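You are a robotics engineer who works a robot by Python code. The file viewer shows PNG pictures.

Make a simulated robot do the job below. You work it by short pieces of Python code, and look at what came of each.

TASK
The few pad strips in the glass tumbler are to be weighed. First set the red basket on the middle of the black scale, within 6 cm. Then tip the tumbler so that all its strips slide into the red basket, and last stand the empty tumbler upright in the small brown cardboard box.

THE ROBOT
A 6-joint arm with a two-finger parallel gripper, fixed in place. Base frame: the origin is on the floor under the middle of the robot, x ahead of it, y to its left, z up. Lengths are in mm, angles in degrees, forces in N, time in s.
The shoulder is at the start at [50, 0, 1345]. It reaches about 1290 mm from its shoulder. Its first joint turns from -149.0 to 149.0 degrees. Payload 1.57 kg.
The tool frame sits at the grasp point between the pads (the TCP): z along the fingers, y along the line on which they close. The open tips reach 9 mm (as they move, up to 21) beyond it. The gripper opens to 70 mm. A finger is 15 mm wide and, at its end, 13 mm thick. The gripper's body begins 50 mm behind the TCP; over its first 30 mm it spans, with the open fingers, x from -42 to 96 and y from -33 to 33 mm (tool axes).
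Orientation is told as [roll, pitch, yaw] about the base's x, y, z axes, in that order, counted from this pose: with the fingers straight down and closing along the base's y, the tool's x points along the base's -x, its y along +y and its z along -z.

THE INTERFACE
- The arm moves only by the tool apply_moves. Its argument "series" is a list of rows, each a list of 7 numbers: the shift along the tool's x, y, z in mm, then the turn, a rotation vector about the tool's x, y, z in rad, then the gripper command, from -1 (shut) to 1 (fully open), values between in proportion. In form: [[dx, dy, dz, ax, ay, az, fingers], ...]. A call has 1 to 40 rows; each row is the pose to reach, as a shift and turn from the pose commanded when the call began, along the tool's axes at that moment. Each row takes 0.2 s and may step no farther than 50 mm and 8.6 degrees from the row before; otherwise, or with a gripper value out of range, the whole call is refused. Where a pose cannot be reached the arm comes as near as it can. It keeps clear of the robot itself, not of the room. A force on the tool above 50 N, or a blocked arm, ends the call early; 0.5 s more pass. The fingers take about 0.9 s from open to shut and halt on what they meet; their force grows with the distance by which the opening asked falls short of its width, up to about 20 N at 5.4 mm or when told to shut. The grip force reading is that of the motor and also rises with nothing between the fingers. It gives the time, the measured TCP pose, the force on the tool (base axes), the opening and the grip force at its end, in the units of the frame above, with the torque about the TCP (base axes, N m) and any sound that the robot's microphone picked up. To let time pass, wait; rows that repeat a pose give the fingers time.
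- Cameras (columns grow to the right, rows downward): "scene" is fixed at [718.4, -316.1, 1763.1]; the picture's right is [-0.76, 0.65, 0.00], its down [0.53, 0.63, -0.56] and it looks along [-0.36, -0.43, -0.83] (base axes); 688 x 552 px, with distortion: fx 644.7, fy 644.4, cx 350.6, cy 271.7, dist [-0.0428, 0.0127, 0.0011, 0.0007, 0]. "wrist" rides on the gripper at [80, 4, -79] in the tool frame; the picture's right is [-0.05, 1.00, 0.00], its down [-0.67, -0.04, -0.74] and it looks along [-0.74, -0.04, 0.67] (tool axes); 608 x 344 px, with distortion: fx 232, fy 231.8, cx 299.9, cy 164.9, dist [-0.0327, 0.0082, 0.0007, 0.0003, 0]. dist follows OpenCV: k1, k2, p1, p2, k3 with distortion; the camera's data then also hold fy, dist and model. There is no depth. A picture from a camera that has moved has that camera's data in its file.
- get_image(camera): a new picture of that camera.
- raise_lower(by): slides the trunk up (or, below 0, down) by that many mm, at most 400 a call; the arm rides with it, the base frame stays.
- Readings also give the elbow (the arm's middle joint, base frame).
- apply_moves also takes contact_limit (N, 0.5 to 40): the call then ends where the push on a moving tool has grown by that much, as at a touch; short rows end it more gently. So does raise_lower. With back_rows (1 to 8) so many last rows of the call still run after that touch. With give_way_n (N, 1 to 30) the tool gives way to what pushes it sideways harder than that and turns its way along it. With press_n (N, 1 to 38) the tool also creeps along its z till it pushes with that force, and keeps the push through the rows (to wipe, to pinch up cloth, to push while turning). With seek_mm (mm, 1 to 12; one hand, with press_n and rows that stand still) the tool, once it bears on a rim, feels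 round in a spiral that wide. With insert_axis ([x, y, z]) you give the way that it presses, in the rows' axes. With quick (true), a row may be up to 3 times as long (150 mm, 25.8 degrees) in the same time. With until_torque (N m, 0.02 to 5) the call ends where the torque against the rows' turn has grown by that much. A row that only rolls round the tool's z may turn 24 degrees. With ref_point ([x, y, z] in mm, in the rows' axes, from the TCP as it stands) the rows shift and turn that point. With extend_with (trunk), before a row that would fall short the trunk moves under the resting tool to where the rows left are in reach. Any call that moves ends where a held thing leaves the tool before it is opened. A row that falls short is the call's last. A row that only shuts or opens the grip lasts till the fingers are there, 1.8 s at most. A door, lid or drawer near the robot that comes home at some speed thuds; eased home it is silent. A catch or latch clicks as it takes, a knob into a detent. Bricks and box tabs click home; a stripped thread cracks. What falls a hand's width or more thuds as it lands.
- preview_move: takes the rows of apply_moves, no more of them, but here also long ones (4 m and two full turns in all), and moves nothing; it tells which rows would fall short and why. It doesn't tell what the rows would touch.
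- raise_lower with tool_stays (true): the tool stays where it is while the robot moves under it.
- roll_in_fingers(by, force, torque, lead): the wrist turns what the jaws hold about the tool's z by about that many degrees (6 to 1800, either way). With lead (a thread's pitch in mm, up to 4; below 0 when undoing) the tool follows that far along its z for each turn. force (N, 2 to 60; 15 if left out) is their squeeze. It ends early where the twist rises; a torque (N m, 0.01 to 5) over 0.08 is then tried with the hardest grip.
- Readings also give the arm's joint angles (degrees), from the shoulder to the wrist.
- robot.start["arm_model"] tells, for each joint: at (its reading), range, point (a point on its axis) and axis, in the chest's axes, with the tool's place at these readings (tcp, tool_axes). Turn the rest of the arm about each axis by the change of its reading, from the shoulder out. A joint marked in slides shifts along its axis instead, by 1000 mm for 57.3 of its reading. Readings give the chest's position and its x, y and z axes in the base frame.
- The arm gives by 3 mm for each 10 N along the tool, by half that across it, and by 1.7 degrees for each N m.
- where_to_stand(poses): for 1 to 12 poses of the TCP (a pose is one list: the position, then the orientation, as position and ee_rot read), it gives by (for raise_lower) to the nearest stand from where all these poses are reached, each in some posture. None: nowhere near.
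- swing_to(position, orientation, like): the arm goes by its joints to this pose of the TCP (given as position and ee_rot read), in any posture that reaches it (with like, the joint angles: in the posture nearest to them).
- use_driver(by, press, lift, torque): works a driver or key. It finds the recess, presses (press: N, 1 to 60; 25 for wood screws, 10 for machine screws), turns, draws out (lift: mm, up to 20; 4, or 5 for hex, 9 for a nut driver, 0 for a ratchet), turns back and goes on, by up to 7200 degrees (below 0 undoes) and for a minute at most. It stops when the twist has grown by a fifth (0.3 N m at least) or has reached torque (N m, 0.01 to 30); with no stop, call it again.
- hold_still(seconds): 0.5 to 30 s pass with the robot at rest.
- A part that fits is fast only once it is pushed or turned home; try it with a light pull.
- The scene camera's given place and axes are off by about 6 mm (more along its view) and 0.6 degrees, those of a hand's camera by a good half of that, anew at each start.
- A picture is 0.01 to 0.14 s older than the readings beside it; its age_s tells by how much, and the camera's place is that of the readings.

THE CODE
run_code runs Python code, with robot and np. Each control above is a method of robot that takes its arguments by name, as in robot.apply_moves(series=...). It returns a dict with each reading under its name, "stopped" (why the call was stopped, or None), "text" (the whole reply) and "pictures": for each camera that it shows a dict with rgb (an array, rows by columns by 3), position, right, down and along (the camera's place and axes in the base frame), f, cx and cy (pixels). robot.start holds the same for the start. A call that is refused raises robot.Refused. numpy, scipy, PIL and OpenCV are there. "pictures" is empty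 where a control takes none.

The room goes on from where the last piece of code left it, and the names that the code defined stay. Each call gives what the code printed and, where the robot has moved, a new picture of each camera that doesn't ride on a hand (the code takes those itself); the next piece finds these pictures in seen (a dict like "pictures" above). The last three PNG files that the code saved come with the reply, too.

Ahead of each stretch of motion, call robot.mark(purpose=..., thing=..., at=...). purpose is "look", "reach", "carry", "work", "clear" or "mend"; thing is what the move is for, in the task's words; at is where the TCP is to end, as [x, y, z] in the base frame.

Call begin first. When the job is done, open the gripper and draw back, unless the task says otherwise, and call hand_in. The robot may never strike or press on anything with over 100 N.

Request:
begin()

```text
The code runs in /workdir/runs/start0.
clock: 0.0
position: [98.1, -643.2, 1158.7]
ee_rot: [0.0, 0.0, 0.0]
ft_force: [0.5, -1.1, 0.0]
ft_torque: [0.02, 0.01, -0.04]
gripper_width: 69.6
grip_force: 0.0
joint angles: [85.7, 0.0, 4.7, 4.7, 0.0, -90.0, -85.6]
elbow: [88.7, -542.2, 1343.5]
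trunk travel left (down, up): [-840.0, 130.0]
chest position: [-0.8, -0.5, 1345.7]
chest axes: [[1.0, -0.0004, 0.0001], [0.0004, 1.0, 0.0], [-0.0001, 0.0, 1.0]]
at 0 s; pictures: scene
```

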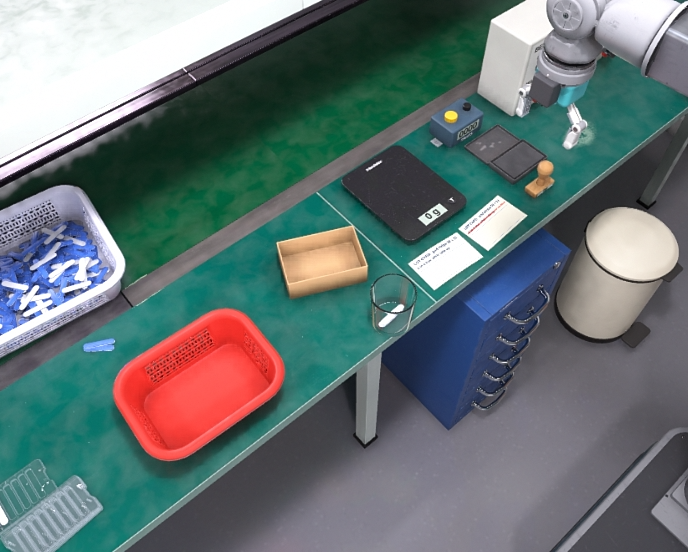

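```python
import numpy as np, cv2
from PIL import Image
s=robot.start
for k,v in s.items():
    if k not in('pictures',): print(k, v)
for c,p in s['pictures'].items():
    print(c,{k:v for k,v in p.items() if k!='rgb'})
r=robot.get_image(camera='wrist')
w=r['pictures']['wrist']
print({k:v for k,v in w.items() if k!='rgb'})
Image.fromarray(w['rgb']).resize((1216,688),Image.LANCZOS).save('w.png')
S0=s['pictures']['scene']
Image.fromarray(S0['rgb']).resize((1376,1104),Image.LANCZOS).save('s.png')
```

```text
stopped None
text clock: 0.0
position: [98.1, -643.2, 1158.7]
ee_rot: [0.0, 0.0, 0.0]
ft_force: [0.5, -1.1, 0.0]
ft_torque: [0.02, 0.01, -0.04]
gripper_width: 69.6
grip_force: 0.0
joint angles: [85.7, 0.0, 4.7, 4.7, 0.0, -90.0, -85.6]
elbow: [88.7, -542.2, 1343.5]
trunk travel left (down, up): [-840.0, 130.0]
chest position: [-0.8, -0.5, 1345.7]
chest axes: [[1.0, -0.0004, 0.0001], [0.0004, 1.0, 0.0], [-0.0001, 0.0, 1.0]]
clock 0.0
position [98.1, -643.2, 1158.7]
ee_rot [0.0, 0.0, 0.0]
ft_force [0.5, -1.1, 0.0]
ft_torque [0.02, 0.01, -0.04]
gripper_width 69.6
grip_force 0.0
joint angles [85.7, 0.0, 4.7, 4.7, 0.0, -90.0, -85.6]
elbow [88.7, -542.2, 1343.5]
trunk travel left (down, up) [-840.0, 130.0]
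chest position [-0.8, -0.5, 1345.7]
chest axes [[1.0, -0.0004, 0.0001], [0.0004, 1.0, 0.0], [-0.0001, 0.0, 1.0]]
arm_model {'at': [85.66, 0.0, 4.66, 4.66, 0.0, -89.99, -85.64], 'range': [[-147.0, 147.0], [0.0, 0.0], [0.0, 18.0], [0.0, 18.0], [-164.0, 164.0], [-115.0, 115.0], [-172.0, 172.0]], 'point': [[50.1, 0.1, -109.8], [50.1, 0.1, 0.2], [83.5, -440.1, 0.2], [91.2, -541.2, 0.2], [91.2, -541.2, 0.2], [98.8, -640.9, 0.2], [98.8, -640.9, -64.8]], 'axis': [[-0.0001, 0.0, -1.0], [0.0, 0.0, 0.0], [0.0757, -0.9971, 0.0], [0.0757, -0.9971, 0.0], [0.0757, -0.9971, 0.0], [-0.9971, -0.0757, 0.0001], [-0.0001, -0.0003, -1.0]], 'slides': [False, False, True, True, False, False, False], 'tcp': [98.7, -640.9, -185.9], 'tool_axes': [[-1.0, 0.0003, 0.0001], [0.0003, 1.0, -0.0003], [-0.0001, -0.0003, -1.0]]}
scene {'position': array([ 718.4, -316.1, 1763.1]), 'right': array([-0.7641,  0.645 ,  0.    ]), 'down': array([ 0.5329,  0.6313, -0.5635]), 'along': array([-0.3635, -0.4306, -0.8261]), 'f': 644.7, 'cx': 350.6, 'cy': 271.7, 'fy': 644.4, 'dist': array([-0.0428,  0.0127,  0.0011,  0.0007,  0.    ]), 'model': 'radial', 'age_s': 0.125}
wrist {'position': array([  19.2, -636.4, 1239.6]), 'right': array([ 5.300e-02,  9.985e-01, -6.000e-04]), 'down': array([ 0.6657, -0.0349,  0.7454]), 'along': array([ 0.7443, -0.0399, -0.6667]), 'f': 232.0, 'cx': 299.9, 'cy': 164.9, 'fy': 231.8, 'dist': array([-0.0327,  0.0082,  0.0007,  0.0003,  0.    ]), 'model': 'radial', 'age_s': 0.132}
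{'position': array([  19.2, -636.4, 1239.6]), 'right': array([ 5.300e-02,  9.985e-01, -6.000e-04]), 'down': array([ 0.6657, -0.0349,  0.7454]), 'along': array([ 0.7443, -0.0399, -0.6667]), 'f': 232.0, 'cx': 299.9, 'cy': 164.9, 'fy': 231.8, 'dist': array([-0.0327,  0.0082,  0.0007,  0.0003,  0.    ]), 'model': 'radial', 'age_s': 0.132}
at 0 s; pictures: w.png, s.png
```

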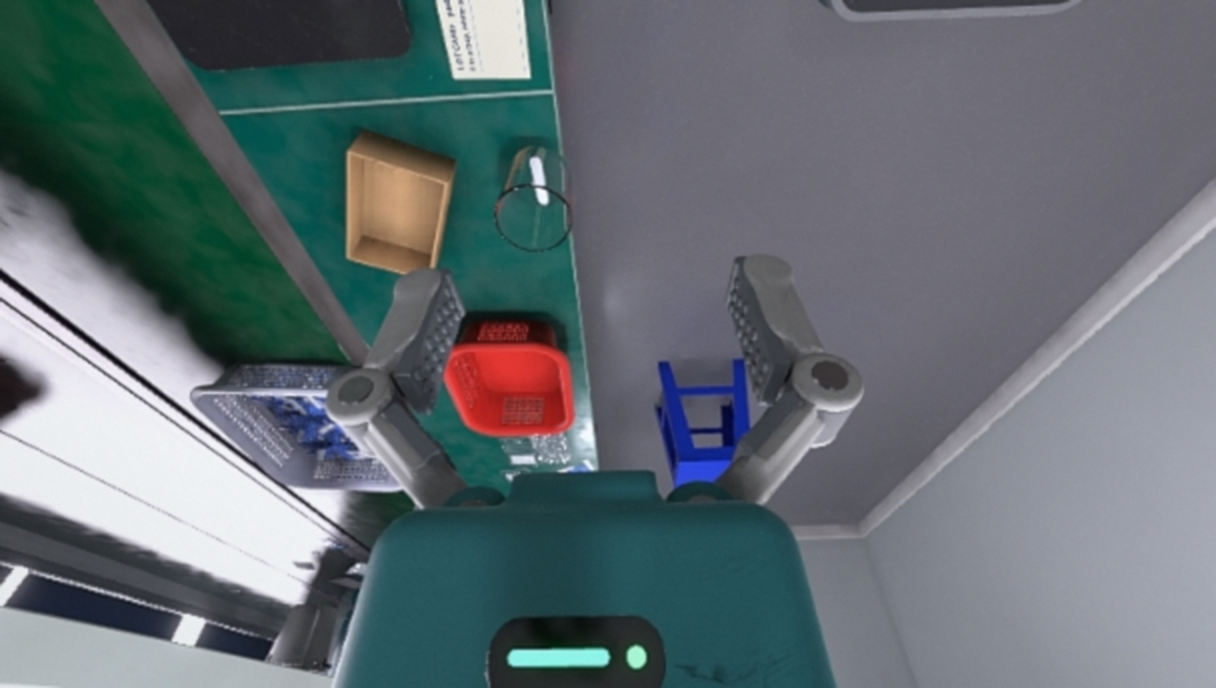

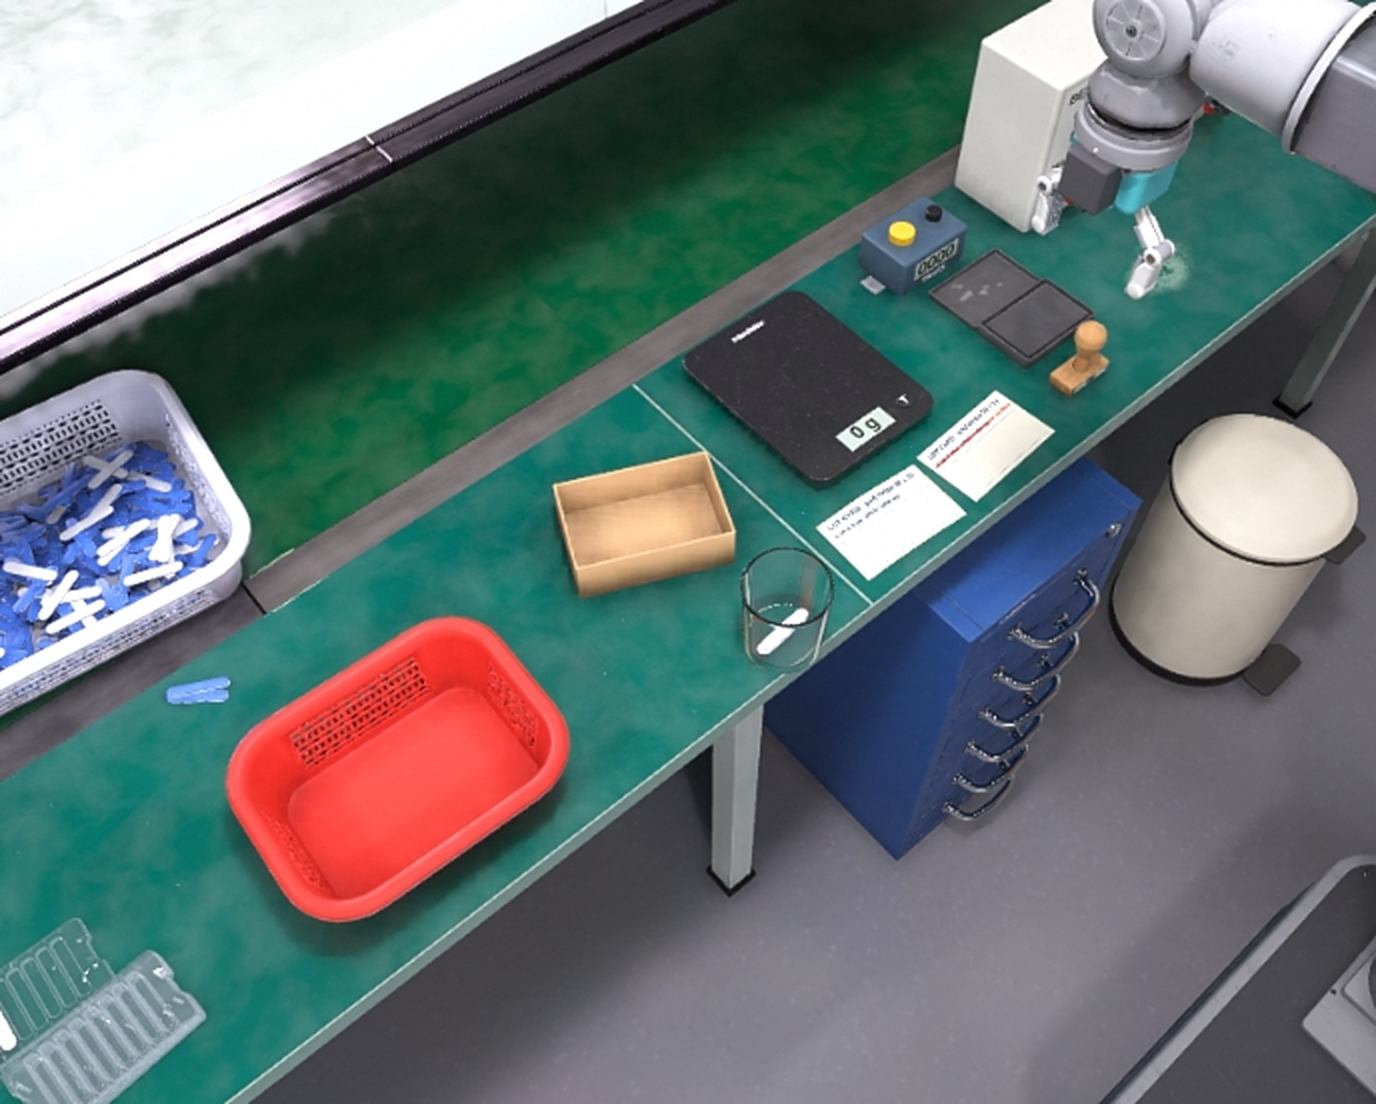

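```python
from scipy.spatial.transform import Rotation as Rot
W0=w
def K(p): return np.array([[p['f'],0,p['cx']],[0,p.get('fy',p['f']),p['cy']],[0,0,1.]])
def Rc(p): return np.array([p['right'],p['down'],p['along']]).T
def ray(p,u,v):
    x=cv2.undistortPoints(np.array([[[u,v]]],float),K(p),np.array(p['dist'],float))[0,0]
    d=Rc(p)@np.array([x[0],x[1],1.]); return np.array(p['position'],float), d/np.linalg.norm(d)
def onz(p,u,v,z):
    o,d=ray(p,u,v); return o+d*(z-o[2])/d[2]
def proj(p,P):
    P=np.atleast_2d(np.array(P,float)); c=(P-np.array(p['position']))@np.linalg.inv(Rc(p)).T
    return cv2.projectPoints(c,np.zeros(3),np.zeros(3),K(p),np.array(p['dist'],float))[0][:,0]
def tri(obs):
    A=np.zeros((3,3));b=np.zeros(3);rs=[]
    for p,u,v in obs:
        o,d=ray(p,u,v);M=np.eye(3)-np.outer(d,d);A+=M;b+=M@o;rs.append((o,M))
    X=np.linalg.solve(A,b); return X,[round(float(np.linalg.norm(M@(X-o))),1) for o,M in rs]
def crop(p,x0,y0,x1,y1,sc,name,grid=10,pts=None,gamma=1):
    a=p['rgb'][y0:y1,x0:x1]
    if gamma!=1: a=(255*(a/255.)**gamma).astype(np.uint8)
    im=cv2.resize(a,None,fx=sc,fy=sc,interpolation=cv2.INTER_CUBIC)
    im=cv2.copyMakeBorder(im,20,0,30,0,cv2.BORDER_CONSTANT,value=(255,255,255))
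    for x in range((x0//grid+1)*grid,x1,grid):
        X=int((x-x0+.5)*sc)+30; cv2.line(im,(X,14),(X,26),(0,0,0),1); cv2.putText(im,str(x),(X-12,11),0,.38,(0,0,0),1)
        for y in range((y0//grid+1)*grid,y1,grid):
            Y=int((y-y0+.5)*sc)+20; cv2.circle(im,(X,Y),1,(255,255,0),-1)
    for y in range((y0//grid+1)*grid,y1,grid):
        Y=int((y-y0+.5)*sc)+20; cv2.line(im,(24,Y),(36,Y),(0,0,0),1); cv2.putText(im,str(y),(0,Y+4),0,.38,(0,0,0),1)
    if pts is not None:
        for u,v in proj(p,pts):
            cv2.circle(im,(int((u-x0+.5)*sc)+30,int((v-y0+.5)*sc)+20),2,(255,0,255),-1)
    Image.fromarray(im).save(name)
np.set_printoptions(precision=1,suppress=True)
crop(S0,265,180,495,350,6,'a.png')
crop(W0,90,0,300,140,6,'b.png')
crop(W0,205,145,305,245,10,'c.png')
```

```text
at 0 s; pictures: a.png, b.png, c.png
```

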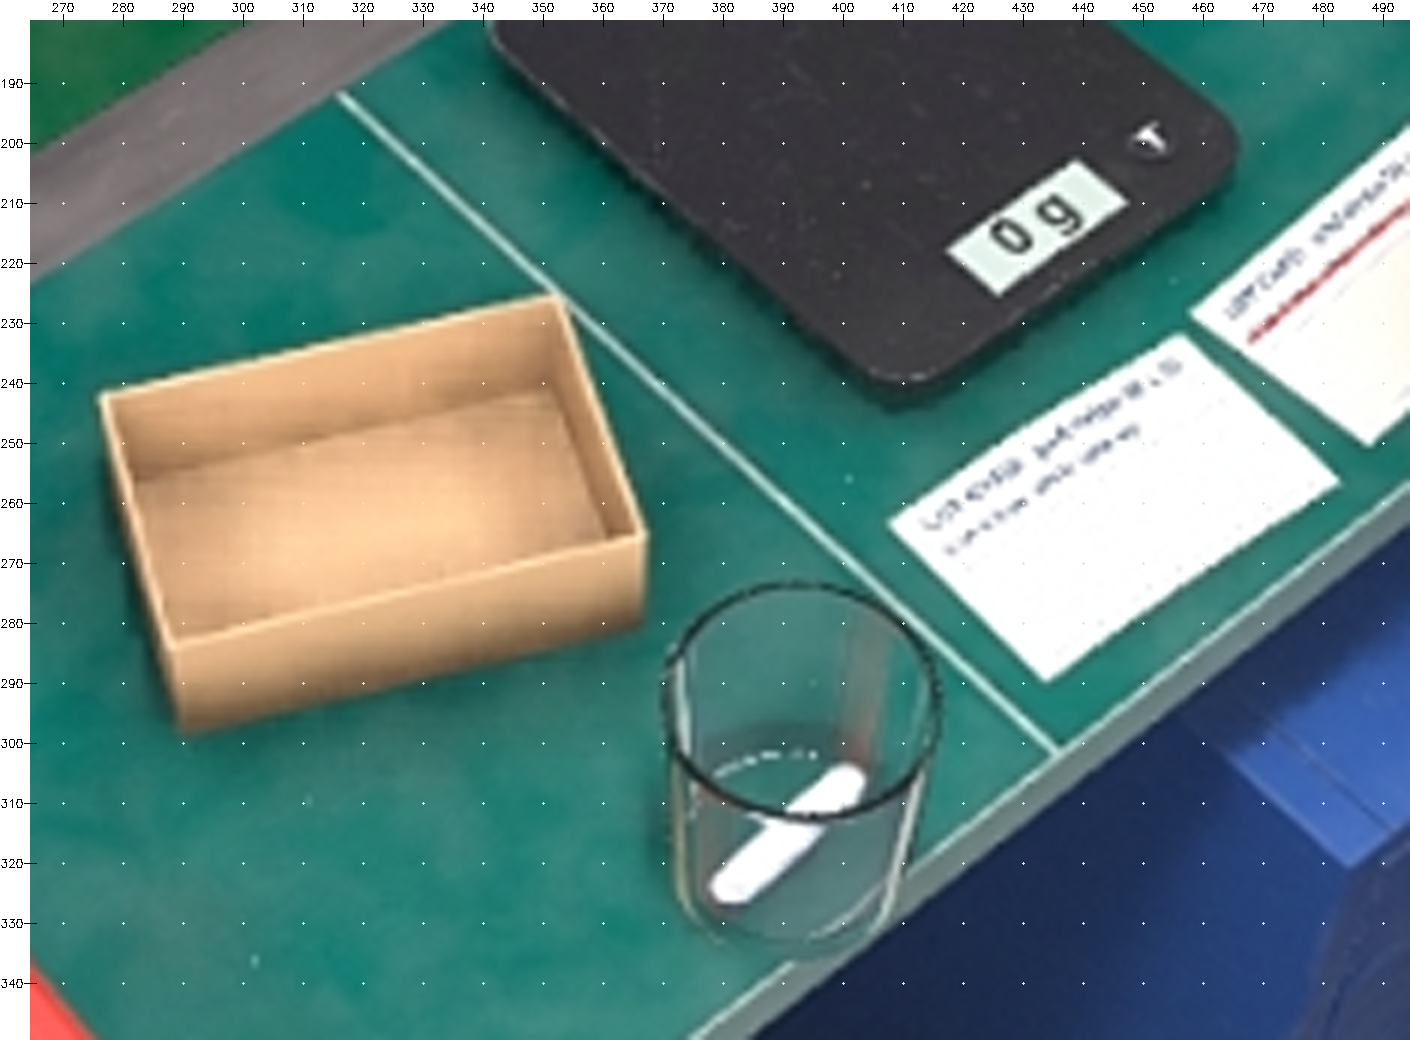

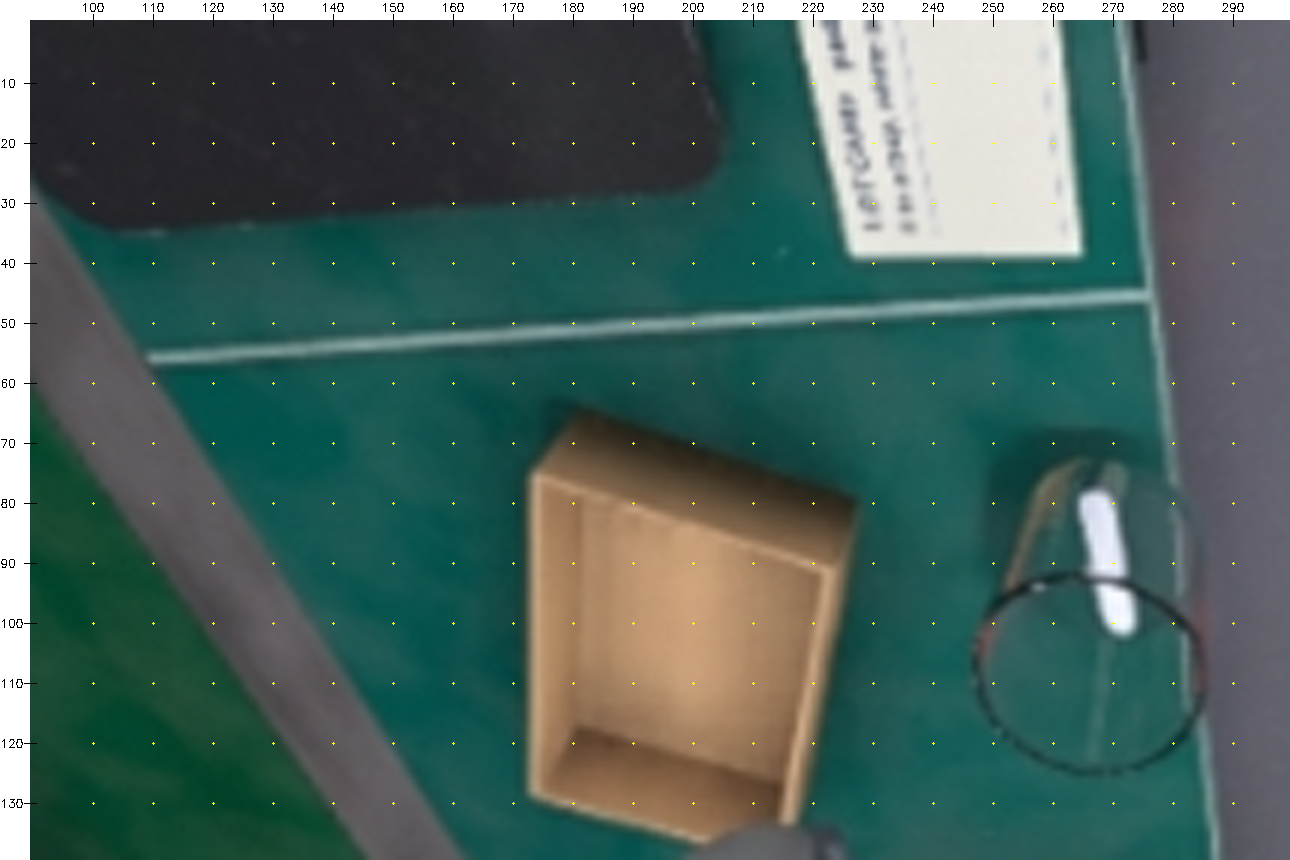

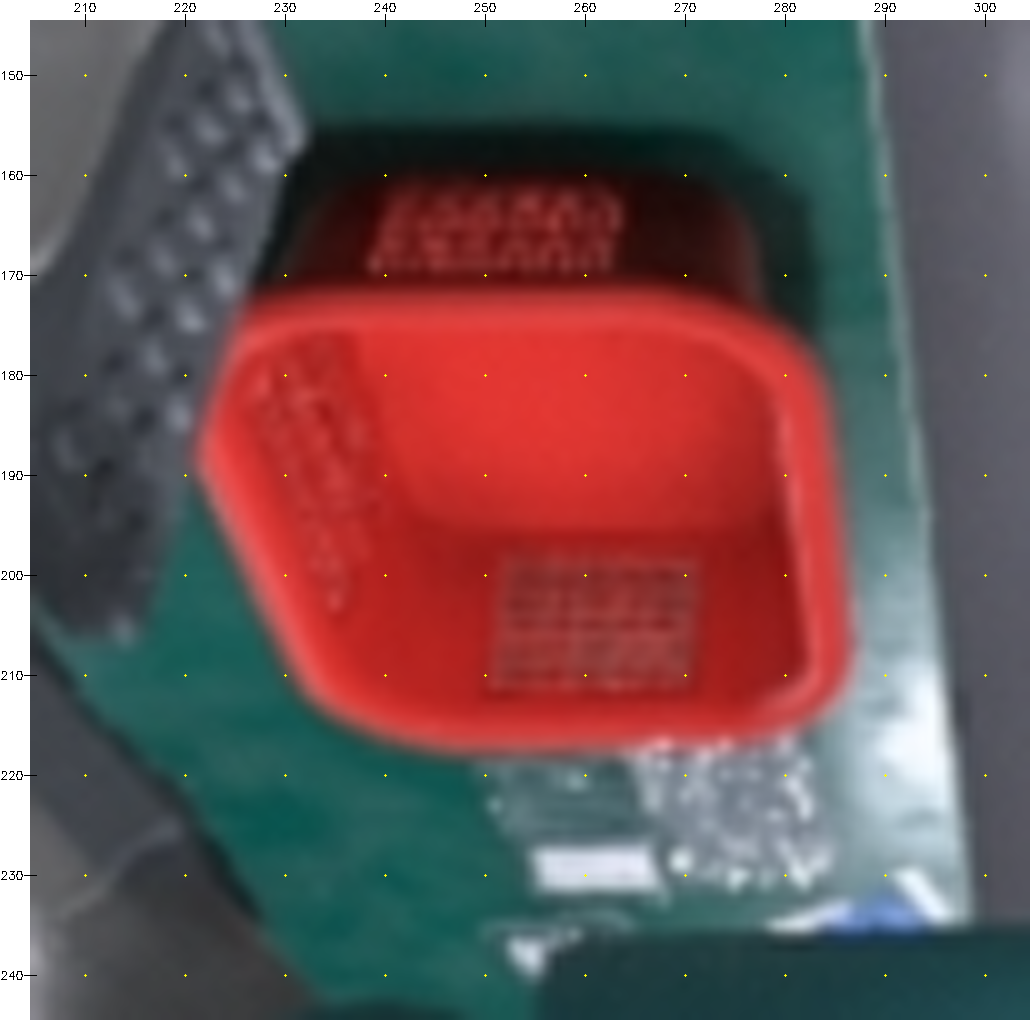

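```python
M={'line far':((316,191.5),(109,56)),'line near':((436,301.5),(276,45.3)),
'card1':((407.5,263.3),(226.3,39)),'card2':((433.8,290),(265,39)),
'speck':((401,256),(215,38)),
'boxA':((352.5,225.7),(173.5,75)),'boxB':((367,265.3),(223.3,91)),'boxC':((276.5,242.5),(173,129)),
'boxB0':((366.5,280.5),(227.5,79.5)),
'rim':((393.3,292.8),(266.3,108.5)),
'strip1':((402.5,304.5),(266.7,77.5)),'strip2':((379,326),(271.8,102.3))}
for k,(a,b) in M.items(): print(k,*tri([(S0,*a),(W0,*b)]))
crop(S0,105,295,295,470,7,'a.png')
crop(S0,330,85,565,250,6,'b.png')
```

```text
line far [  198.3 -1044.6   753.5] [1.6, 1.6]
line near [ 198.3 -691.9  755.4] [2.2, 2.2]
card1 [ 180.3 -787.5  757.1] [2.0, 2.0]
card2 [ 184.7 -711.8  757.2] [2.1, 2.1]
speck [ 177.4 -809.1  756. ] [2.3, 2.3]
boxA [ 224.6 -897.   803.2] [1.9, 1.9]
boxB [ 264.9 -808.4  804.9] [1.1, 1.1]
boxC [ 358.2 -959.3  803.3] [3.0, 3.0]
boxB0 [ 265.  -809.2  755.4] [2.1, 2.1]
rim [ 286.6 -717.4  843.6] [1.4, 1.4]
strip1 [ 257.2 -719.1  772.1] [1.2, 1.2]
strip2 [ 318.7 -715.4  771.2] [2.9, 2.9]
at 0 s; pictures: a.png, b.png
```

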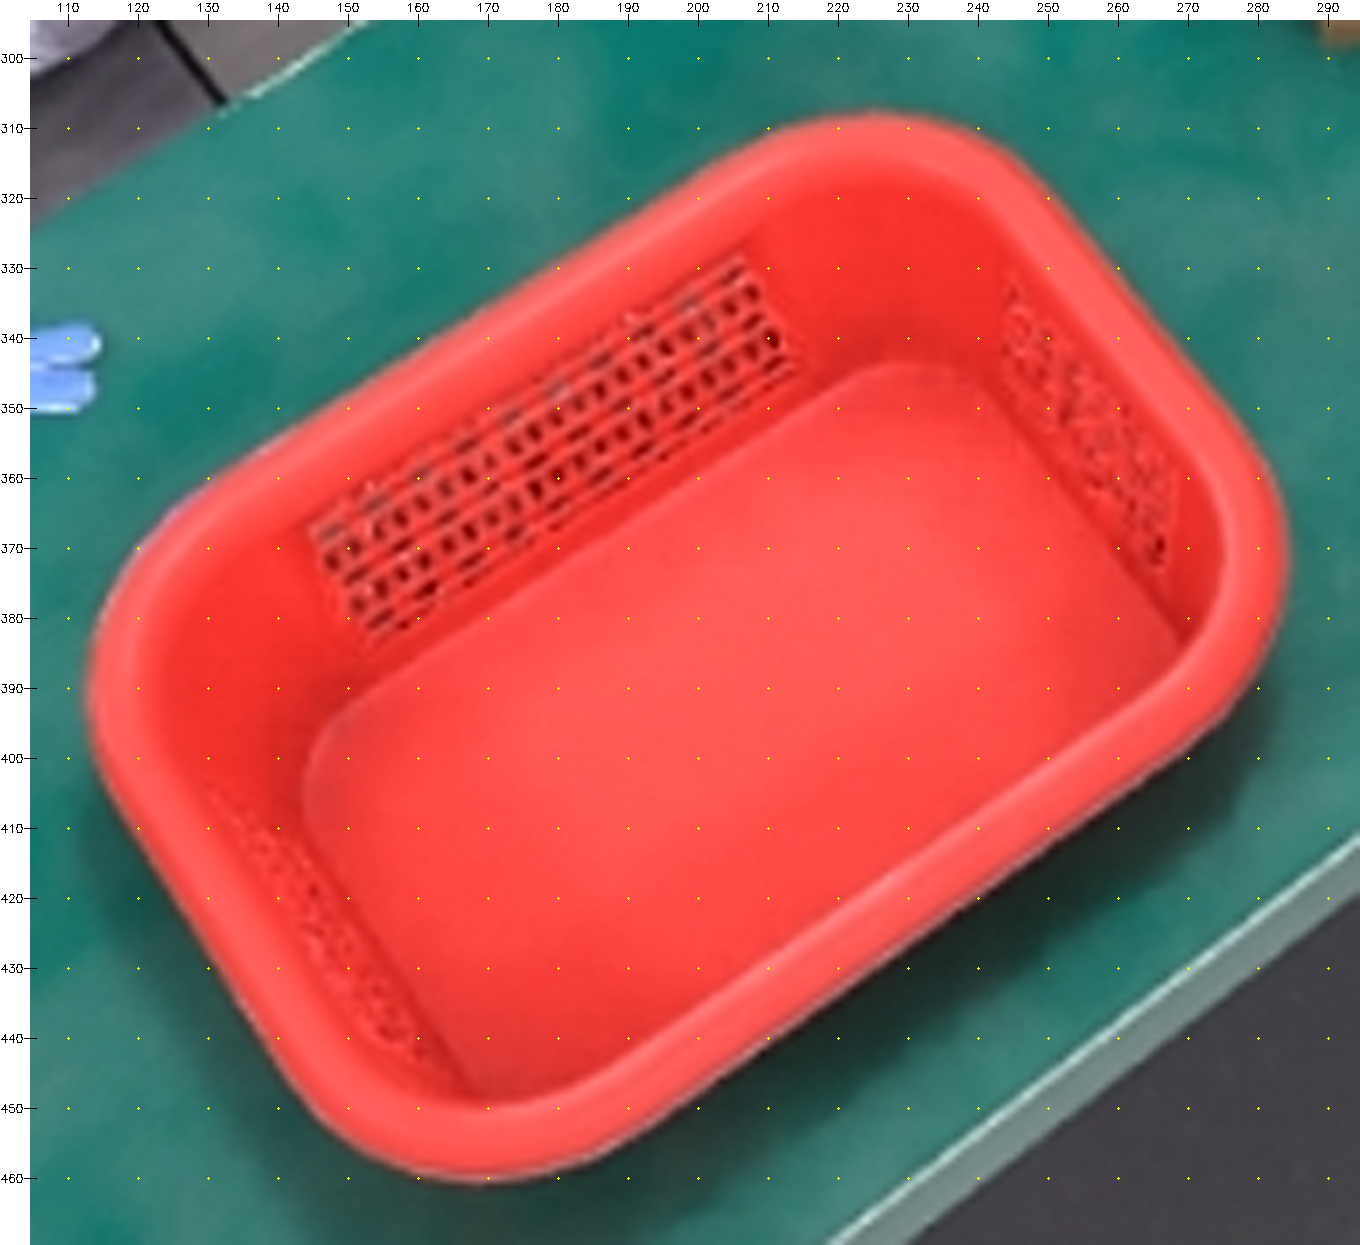

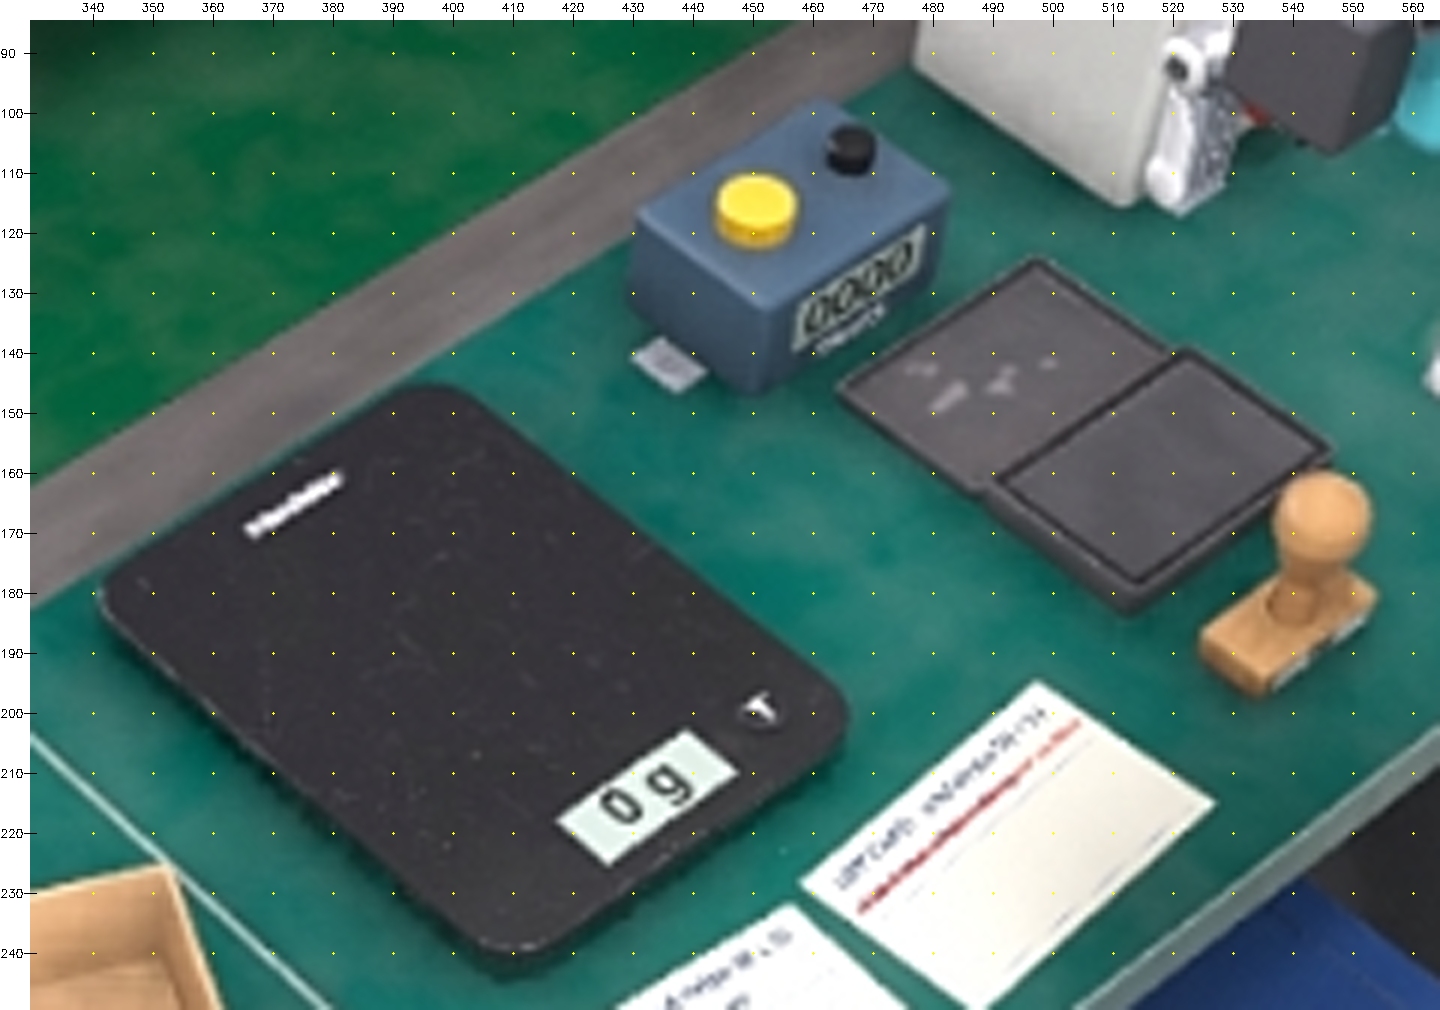

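```python
from scipy.optimize import least_squares
def sdrr(P,cx,cy,a,hx,hy,r):
    c,s=np.cos(a),np.sin(a); x=(P[0]-cx)*c+(P[1]-cy)*s; y=-(P[0]-cx)*s+(P[1]-cy)*c
    q=np.array([abs(x)-hx+r,abs(y)-hy+r]); return np.linalg.norm(np.maximum(q,0))+min(max(q),0)-r
bs=[(112.5,390),(116,377),(125,364),(150,348.7),(180,329.5),(205,313),(225,307.7),(240,311),(250,319),(265,337.5),(280,356),(284.5,370),(281,384),(270,397),(240,418),(210,439),(190,454),(170,460),(155,457.5),(145,450),(130,428),(116,405)]
bw=[(221.5,188),(226,199),(232,211.5),(238,215.5),(248,217.5),(262,217.3),(276,216.3),(284,213.5),(287,207),(286,194),(284,180),(279,174),(268,171.3),(250,171.3),(232,172)]
def f(x): return [sdrr(onz(S0,*q,x[6]),*x[:6]) for q in bs]+[sdrr(onz(W0,*q,x[6]),*x[:6]) for q in bw]
r=least_squares(f,[560,-820,0,120,85,35,830]); print(r.x,np.degrees(r.x[2]),r.fun); BK=r.x
bi=[(122,390),(132,369),(170,345),(207,321),(225,317),(241,323),(258,343),(273,362),(275,372),(268,386),(230,414),(190,443),(170,449.5),(155,445),(140,426),(125,402)]
print([round(sdrr(onz(S0,*q,BK[6]),*BK[:6]),1) for q in bi])
bf=[(143.5,405),(150,393),(185,370),(222,346),(232,343.5),(242,348),(268,381),(166,446),(146,414)]
print([round(sdrr(onz(S0,*q,758),*BK[:6]),1) for q in bf])
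ts=[(370,292),(393,272.7),(416.5,292),(394,312.8),(376,279),(410,279),(410,307),(377,307)]
tw=[(246.7,106),(264,91.5),(285.7,110),(268,125.5),(252,119),(280,121),(280,97.5),(252,95.5)]
def f(x): return [np.linalg.norm(onz(S0,*q,x[2])[:2]-x[:2])-x[3] for q in ts]+[np.linalg.norm(onz(W0,*q,x[2])[:2]-x[:2])-x[3] for q in tw]
r=least_squares(f,[286,-717,843,40]); print('tumbler',r.x,r.fun)
for q in [(372,322),(409.5,324),(391,336)]: print(onz(S0,*q,756))
ss=[(341,181),(345,175),(365,161),(390,146),(397,145),(404,148),(435,172),(462,194),(466,200),(462,208),(440,223),(418,238),(410,240),(402,237.5),(375,213.5),(345,187)]
sw=[(92,28),(102,34.5),(110,35),(150,31.5),(195,28.3),(203,25.5),(205.5,19),(201,3)]
def f(x): return [sdrr(onz(S0,*q,x[6]),*x[:6]) for q in ss]+[sdrr(onz(W0,*q,x[6]),*x[:6]) for q in sw]
r=least_squares(f,[80,-920,0,80,110,20,775]); print('scale',r.x,np.degrees(r.x[2]),r.fun); SC=r.x
print('T',onz(S0,451,199,SC[6]),'disp',onz(S0,417,218,SC[6]),onz(S0,447,210,SC[6]))
print('counter',onz(S0,450,147,756),onz(S0,429,131,756),onz(S0,430,141,756),'pad',onz(S0,464,146,760),onz(S0,512,184,756),'stamp',onz(S0,534,197,756))
print('white box',onz(S0,511,116,756),onz(S0,477,92,756))
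print('boxD',onz(S0,288.5,284,803.5))
print(robot.preview_move(series=[[-450,-100,300,0,0,0,1]])['text'])
```

```text
[ 622.8 -804.3   -0.   124.9   96.3   54.4  829.1] -1.9516565451744814 [-2.8 -3.9 -2.6 -4.  -3.1 -1.4 -2.3 -1.9 -1.1 -0.9 -0.3  1.1  1.4  1.9
  2.1  2.2  3.7  2.1  0.9 -0.9 -0.5 -0.7  2.6  4.3  5.6  6.7  4.3  2.6
 -3.4 -6.2 -5.  -3.4 -2.3  2.7  1.2  1.5 -0.1]
[np.float64(-17.3), np.float64(-18.2), np.float64(-18.3), np.float64(-16.8), np.float64(-20.4), np.float64(-17.1), np.float64(-15.6), np.float64(-14.6), np.float64(-13.8), np.float64(-14.3), np.float64(-12.8), np.float64(-10.9), np.float64(-13.9), np.float64(-15.1), np.float64(-14.1), np.float64(-14.1)]
[np.float64(-32.2), np.float64(-34.0), np.float64(-33.4), np.float64(-33.2), np.float64(-32.4), np.float64(-28.8), np.float64(-28.3), np.float64(-28.8), np.float64(-29.4)]
tumbler [ 287.4 -717.2  845.9   39.7] [-1.8 -0.6  0.7  1.3 -2.1  0.6  1.2  0.4  0.6  0.1 -2.1  1.7  1.8 -1.5
 -1.   0.6]
[ 316.4 -732.7  756. ]
[ 267.8 -686.2  756. ]
[ 309.5 -689.5  756. ]
scale [  69.8 -919.9    0.    84.5  109.9   22.8  770.7] 0.1326845982868677 [-0.1 -2.6  0.7 -0.3 -0.6 -0.8  0.8  0.   0.7  2.4  1.3  0.1 -0.5  0.
  0.   0.4  2.1  1.3 -0.1 -0.5  0.  -0.6 -1.3 -2.5]
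T [  11.7 -838.6  770.7] disp [  98.4 -847.   770.7] [  38.4 -823.3  770.7]
counter [-103.7 -953.3  756. ] [ -103.4 -1018.8   756. ] [ -83.1 -994.7  756. ] pad [-126.1 -933.3  760. ] [-126.2 -793.2  756. ] stamp [-134.1 -739.9  756. ]
white box [-281.2 -933.9  756. ] [ -281.8 -1040.6   756. ]
boxD [ 397.7 -867.3  803.5]
would fall short: row 1 (row 1: the arm can't take that pose from this posture; short by 548.0 mm and 0.0 degrees; the last pose is in reach with the trunk moved by -300.0 mm; with extend_with the robot looks for a place from which the rows are in reach)
at 0 s; pictures: scene
```

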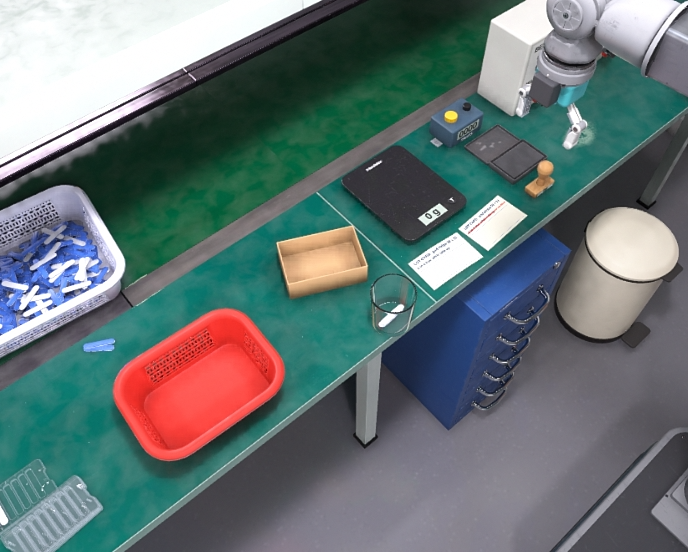

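```python
for dz in (10,30,50,80,120,200): print(dz,robot.preview_move(series=[[0,0,dz,0,0,0,1]])['text'])
print(robot.preview_move(series=[[0,0,10*i,0,0,0,1] for i in range(1,31)]))
print(robot.preview_move(series=[[-45*i,-10*i,0,0,0,0,1] for i in range(1,11)])['text'])
print(robot.where_to_stand(poses=[[620,-715,830,0,0,0]]))
print(robot.where_to_stand(poses=[[620,-715,830,0,0,0],[620,-715,900,0,0,0]]))
print(robot.where_to_stand(poses=[[620,-715,830,0,0,0],[620,-715,980,0,0,0]]))
print([m for m in dir(robot) if not m.startswith('_')])
```

```text
10 would fall short: row 1 (row 1: the arm can't take that pose from this posture; short by 10.0 mm and 0.0 degrees; no clear posture reaches the last pose from here; with extend_with the robot looks for a place from which the rows are in reach)
30 would fall short: row 1 (row 1: the arm can't take that pose from this posture; short by 30.0 mm and 0.0 degrees; no clear posture reaches the last pose from here; with extend_with the robot looks for a place from which the rows are in reach)
50 would fall short: row 1 (row 1: the arm can't take that pose from this posture; short by 49.0 mm and 0.0 degrees; the last pose is in reach with the trunk moved by -50.0 mm; with extend_with the robot looks for a place from which the rows are in reach)
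80 would fall short: row 1 (row 1: the arm can't take that pose from this posture; short by 79.0 mm and 0.0 degrees; no clear posture reaches the last pose from here; with extend_with the robot looks for a place from which the rows are in reach)
120 would fall short: row 1 (row 1: the arm can't take that pose from this posture; short by 119.0 mm and 0.0 degrees; no clear posture reaches the last pose from here; with extend_with the robot looks for a place from which the rows are in reach)
200 would fall short: row 1 (row 1: the arm can't take that pose from this posture; short by 199.0 mm and 0.0 degrees; the last pose is in reach with the trunk moved by -200.0 mm; with extend_with the robot looks for a place from which the rows are in reach)
{'stopped': None, 'text': "would fall short: row 1, 2, 3, 4, 5, 6, 7, 8, 9, 10, 11, 12, 13, 14, 15, 16, 17, 18, 19, 20, 21, 22, 23, 24, 25, 26, 27, 28, 29, 30 (row 1: the arm can't take that pose from this posture; short by 10.0 mm and 0.0 degrees; the last pose is in reach with the trunk moved by -300.0 mm; with extend_with the robot looks for a place from which the rows are in reach)", 'would fall short': "row 1, 2, 3, 4, 5, 6, 7, 8, 9, 10, 11, 12, 13, 14, 15, 16, 17, 18, 19, 20, 21, 22, 23, 24, 25, 26, 27, 28, 29, 30 (row 1: the arm can't take that pose from this posture; short by 10.0 mm and 0.0 degrees; the last pose is in reach with the trunk moved by -300.0 mm; with extend_with the robot looks for a place from which the rows are in reach)", 'pictures': {}}
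every row is in reach
{'stopped': None, 'text': 'by: None', 'by': None, 'pictures': {}}
{'stopped': None, 'text': 'by: None', 'by': None, 'pictures': {}}
{'stopped': None, 'text': 'by: None', 'by': None, 'pictures': {}}
['Refused', 'start']
at 0 s; pictures: scene
```

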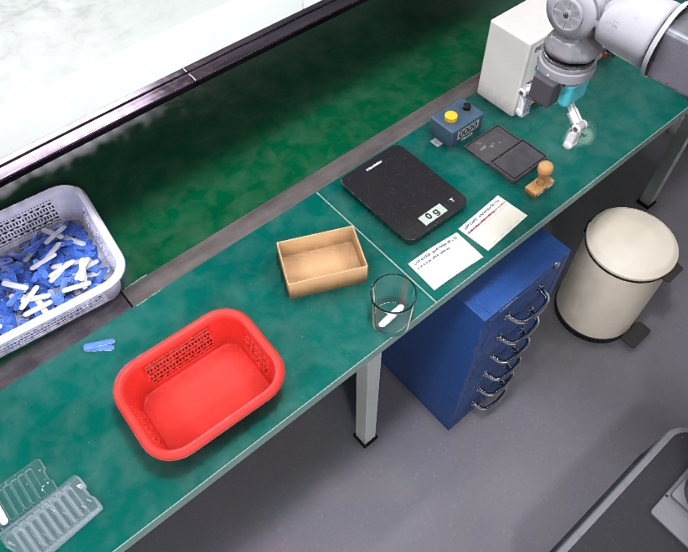

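```python
for kw in ({'extend_with':'trunk'},):
    try: print(robot.preview_move(series=[[-45*i,-10*i,15*i,0,0,0,1] for i in range(1,11)],**kw)['text'])
    except Exception as e: print('ERR',e)
for dz in (1,2,3,5,-5,-20): print(dz,robot.preview_move(series=[[0,0,dz,0,0,0,1]])['text'])
print(robot.preview_move(series=[[-45*i,-10*i,15*i,0,0,0,1] for i in range(1,11)])['text'])
for z in (858.7,848.7,838.7,833.7,808.7): print(z,robot.where_to_stand(poses=[[620,-715,z,0,0,0]])['by'])
crop(S0,500,0,688,165,7,'a.png')
```

```text
would fall short: row 1, 2, 3, 4, 5, 6, 7, 8, 9, 10 (row 1: the arm can't take that pose from this posture; short by 44.0 mm and 0.0 degrees; the last pose is in reach with the trunk moved by -150.0 mm; with extend_with the robot looks for a place from which the rows are in reach)
1 every row is in reach
2 every row is in reach
3 every row is in reach
5 would fall short: row 1 (row 1: the arm can't take that pose from this posture; short by 5.0 mm and 0.0 degrees; no clear posture reaches the last pose from here; with extend_with the robot looks for a place from which the rows are in reach)
-5 would fall short: row 1 (row 1: the arm can't take that pose from this posture; short by 5.0 mm and 0.0 degrees; no clear posture reaches the last pose from here; it does with the tool turned by [-15.0, 0.0, 0.0] degrees about the base axes; with extend_with the robot looks for a place from which the rows are in reach)
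-20 would fall short: row 1 (row 1: the arm can't take that pose from this posture; short by 20.0 mm and 0.0 degrees; no clear posture reaches the last pose from here; with extend_with the robot looks for a place from which the rows are in reach)
would fall short: row 1, 2, 3, 4, 5, 6, 7, 8, 9, 10 (row 1: the arm can't take that pose from this posture; short by 44.0 mm and 0.0 degrees; the last pose is in reach with the trunk moved by -150.0 mm; with extend_with the robot looks for a place from which the rows are in reach)
858.7 -300.0
848.7 None
838.7 None
833.7 None
808.7 None
at 0 s; pictures: scene, a.png
```

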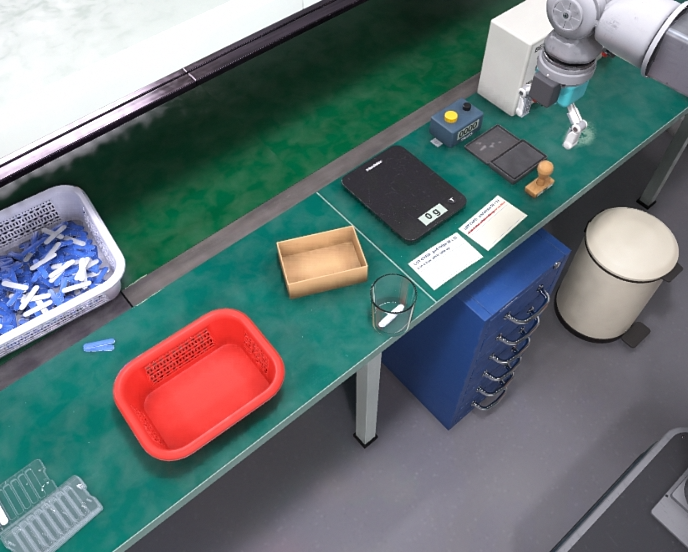

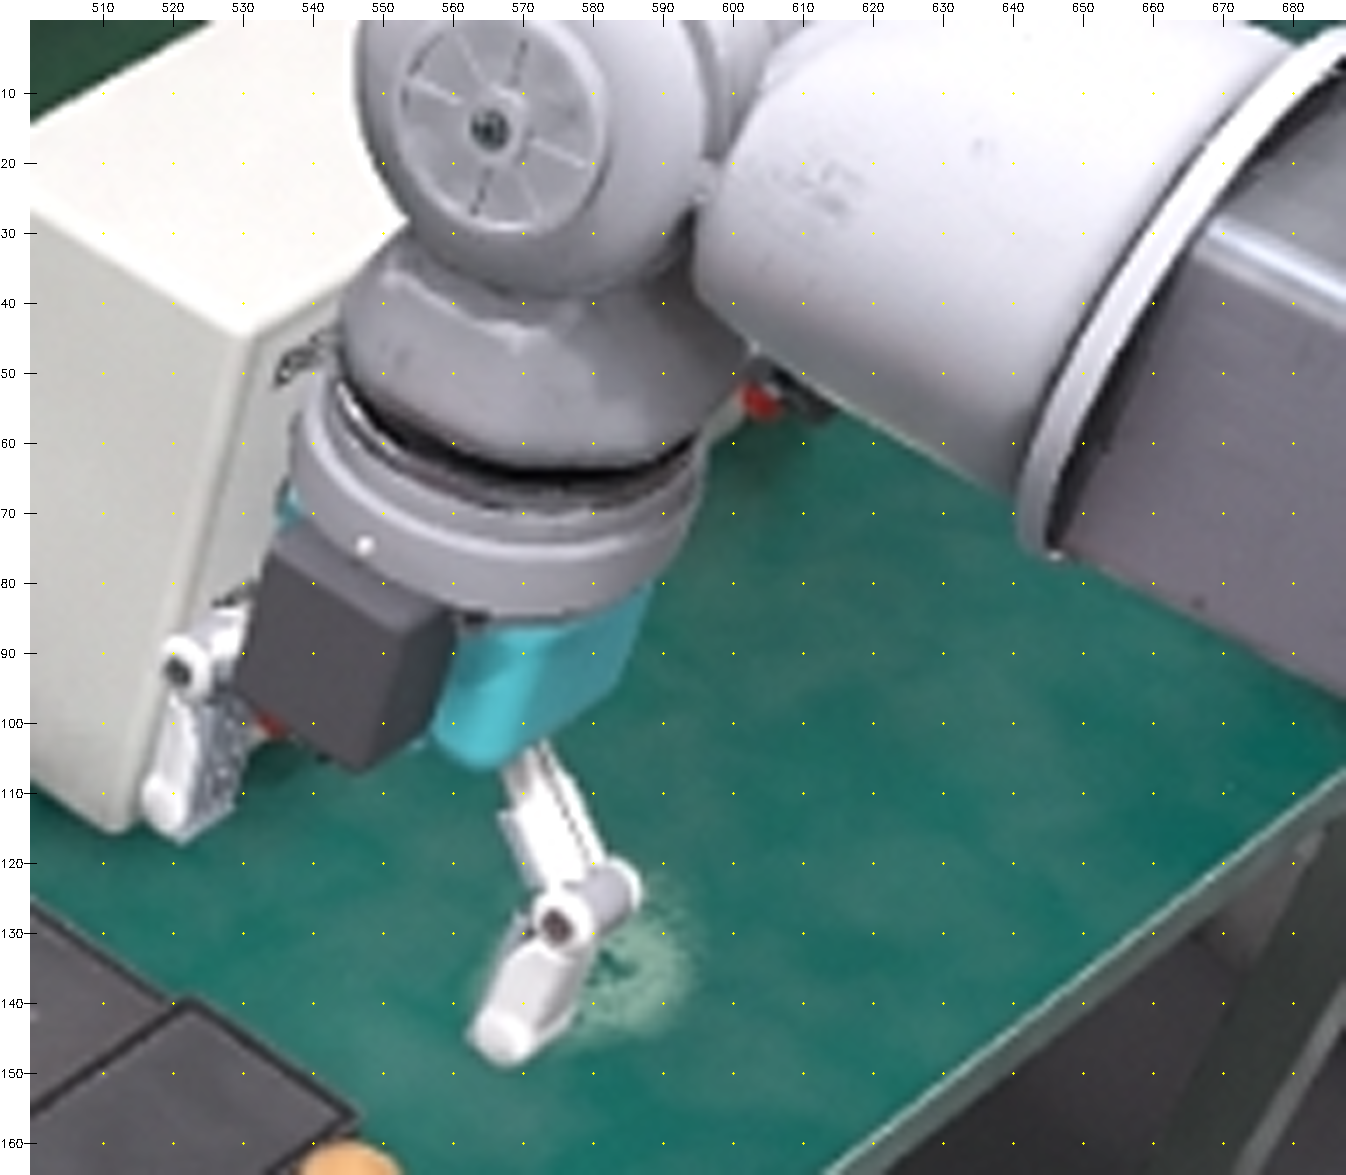

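```python
R0=np.diag([-1.,1,-1]); LW=186.1
def RM(rpy): return Rot.from_euler('xyz',rpy,degrees=True).as_matrix()@R0
def RPY(R): return Rot.from_matrix(R@R0.T).as_euler('xyz',degrees=True)
st=dict(robot.start)
def upd(r,show=True):
    global st; st=r
    if show: print(r['text'])
    return r
def cur(): return np.array(st['position'],float),RM(st['ee_rot'])
def G(w): return float(np.clip(w/35.-1,-1,1))
def rows(poses,base=None):
    p0,Ra=base if base is not None else cur()
    return [[*map(float,Ra.T@(np.array(p)-p0)),*map(float,Rot.from_matrix(Ra.T@R).as_rotvec()),float(g)] for p,R,g in poses]
def sm(t): t=np.clip(t,0,1); return t*t*(3-2*t)
def slerp(Ra,Rb,t): return Ra@Rot.from_rotvec(Rot.from_matrix(Ra.T@Rb).as_rotvec()*t).as_matrix()
def steps(poses):
    p,R=cur();a=b=0
    for q,Q,g in poses:
        a=max(a,np.linalg.norm(q-p));b=max(b,np.degrees(Rot.from_matrix(R.T@Q).magnitude()));p,R=q,Q
    return round(a,1),round(b,1)
p0,Ra=cur(); Rb=RM([-10,0,-2])
grasp=np.array([626,-714,826.])
w0=p0-LW*Ra[:,2]; w1=grasp-LW*Rb[:,2]
P=[];N=23
for i in range(1,N+1):
    t=sm(i/18); R=slerp(Ra,Rb,t); wv=w0+(w1-w0)*t; wv[2]=w0[2]-190*sm((i-15)/8)
    P.append((wv+LW*R[:,2],R,G(70-24*t)))
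print(steps(P),P[-1][0])
robot.mark(purpose='reach',thing='red basket',at=grasp.tolist())
r=upd(robot.apply_moves(series=rows(P)))
W1=robot.get_image(camera='wrist')['pictures']['wrist']
Image.fromarray(W1['rgb']).resize((1216,688),Image.LANCZOS).save('w.png')
```

```text
(np.float64(44.2), np.float64(0.8)) [ 626.  -714.   971.5]
clock: 4.0
position: [590.9, -705.8, 1163.4]
ee_rot: [-9.1, 0.1, -1.9]
ft_force: [0.1, -0.3, 0.2]
ft_torque: [-0.02, -0.02, 0.03]
gripper_width: 46.3
grip_force: 0.1
joint angles: [51.4, 0.0, 11.1, 11.1, -6.0, -83.1, -49.2]
elbow: [531.5, -597.4, 1347.3]
out of reach, approached as far as the arm can: row 16 (row 16: the arm can't take that pose from this posture; short by 19.0 mm and 0.0 degrees)
joints allow a turn about the tool's z of: [220.0, -120.0]
trunk travel left (down, up): [-840.0, 130.0]
chest position: [-0.7, -0.4, 1346.1]
chest axes: [[1.0, -0.0003, 0.0], [0.0003, 1.0, 0.0], [0.0, 0.0, 1.0]]
at 4 s; pictures: scene, w.png
```

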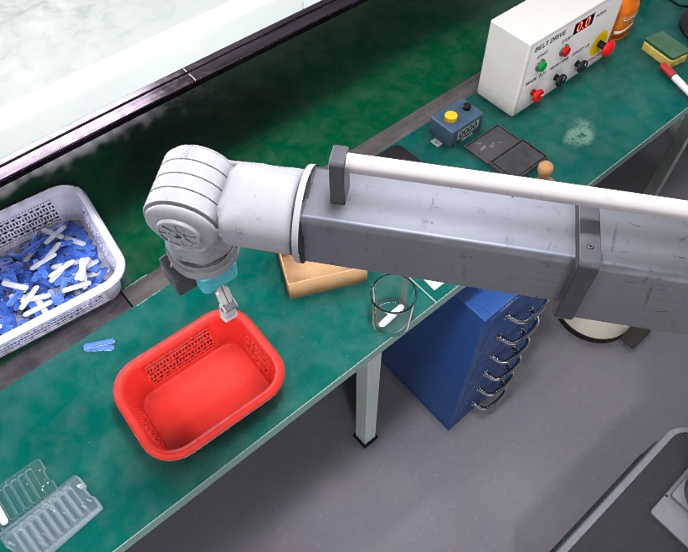

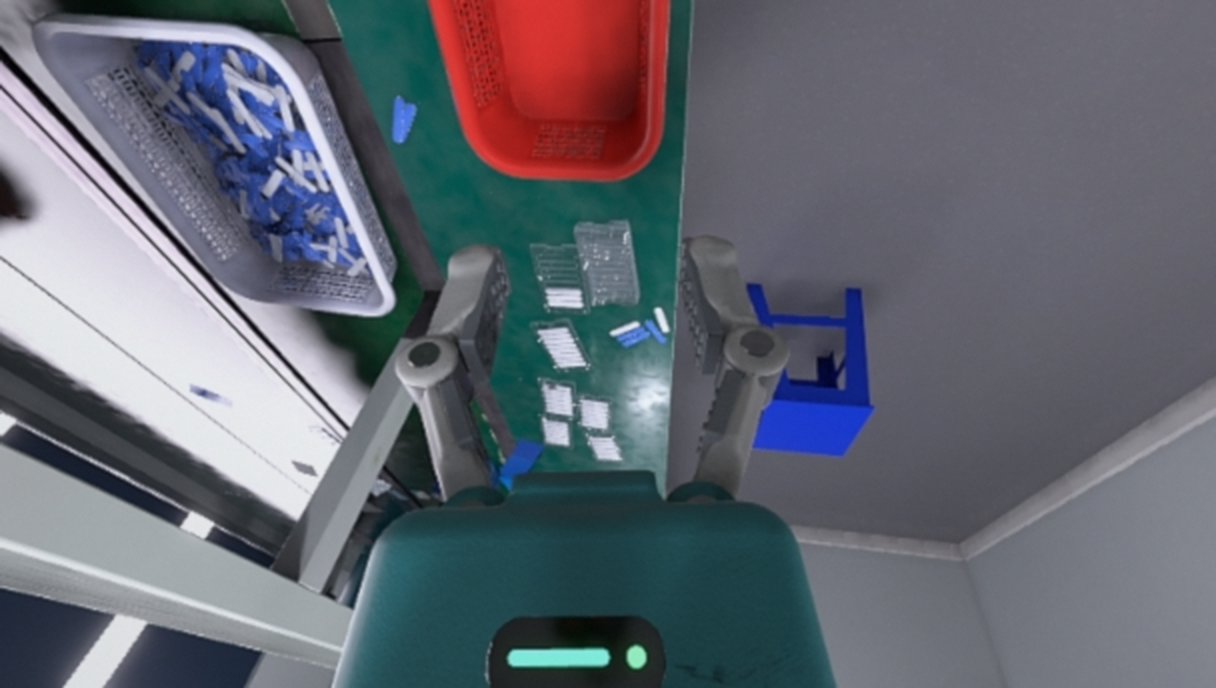

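```python
S1=seen['scene']
robot.mark(purpose='reach',thing='red basket',at=grasp.tolist())
r=upd(robot.raise_lower(by=-280))
W2=robot.get_image(camera='wrist')['pictures']['wrist']
Image.fromarray(W2['rgb']).resize((1216,688),Image.LANCZOS).save('w.png')
```

```text
clock: 7.5
position: [592.0, -707.7, 880.6]
ee_rot: [-9.3, 0.0, -1.7]
ft_force: [0.3, -0.4, -0.3]
ft_torque: [0.02, 0.01, 0.0]
gripper_width: 46.3
grip_force: 0.1
joint angles: [51.3, 0.0, 11.1, 11.1, -6.1, -82.9, -49.2]
elbow: [531.3, -597.4, 1066.0]
trunk travel left (down, up): [-560.0, 410.0]
chest position: [-0.8, -0.9, 1066.3]
chest axes: [[1.0, -0.0003, 0.0], [0.0003, 1.0, 0.0], [0.0, 0.0, 1.0]]
at 8 s; pictures: scene, w.png
```

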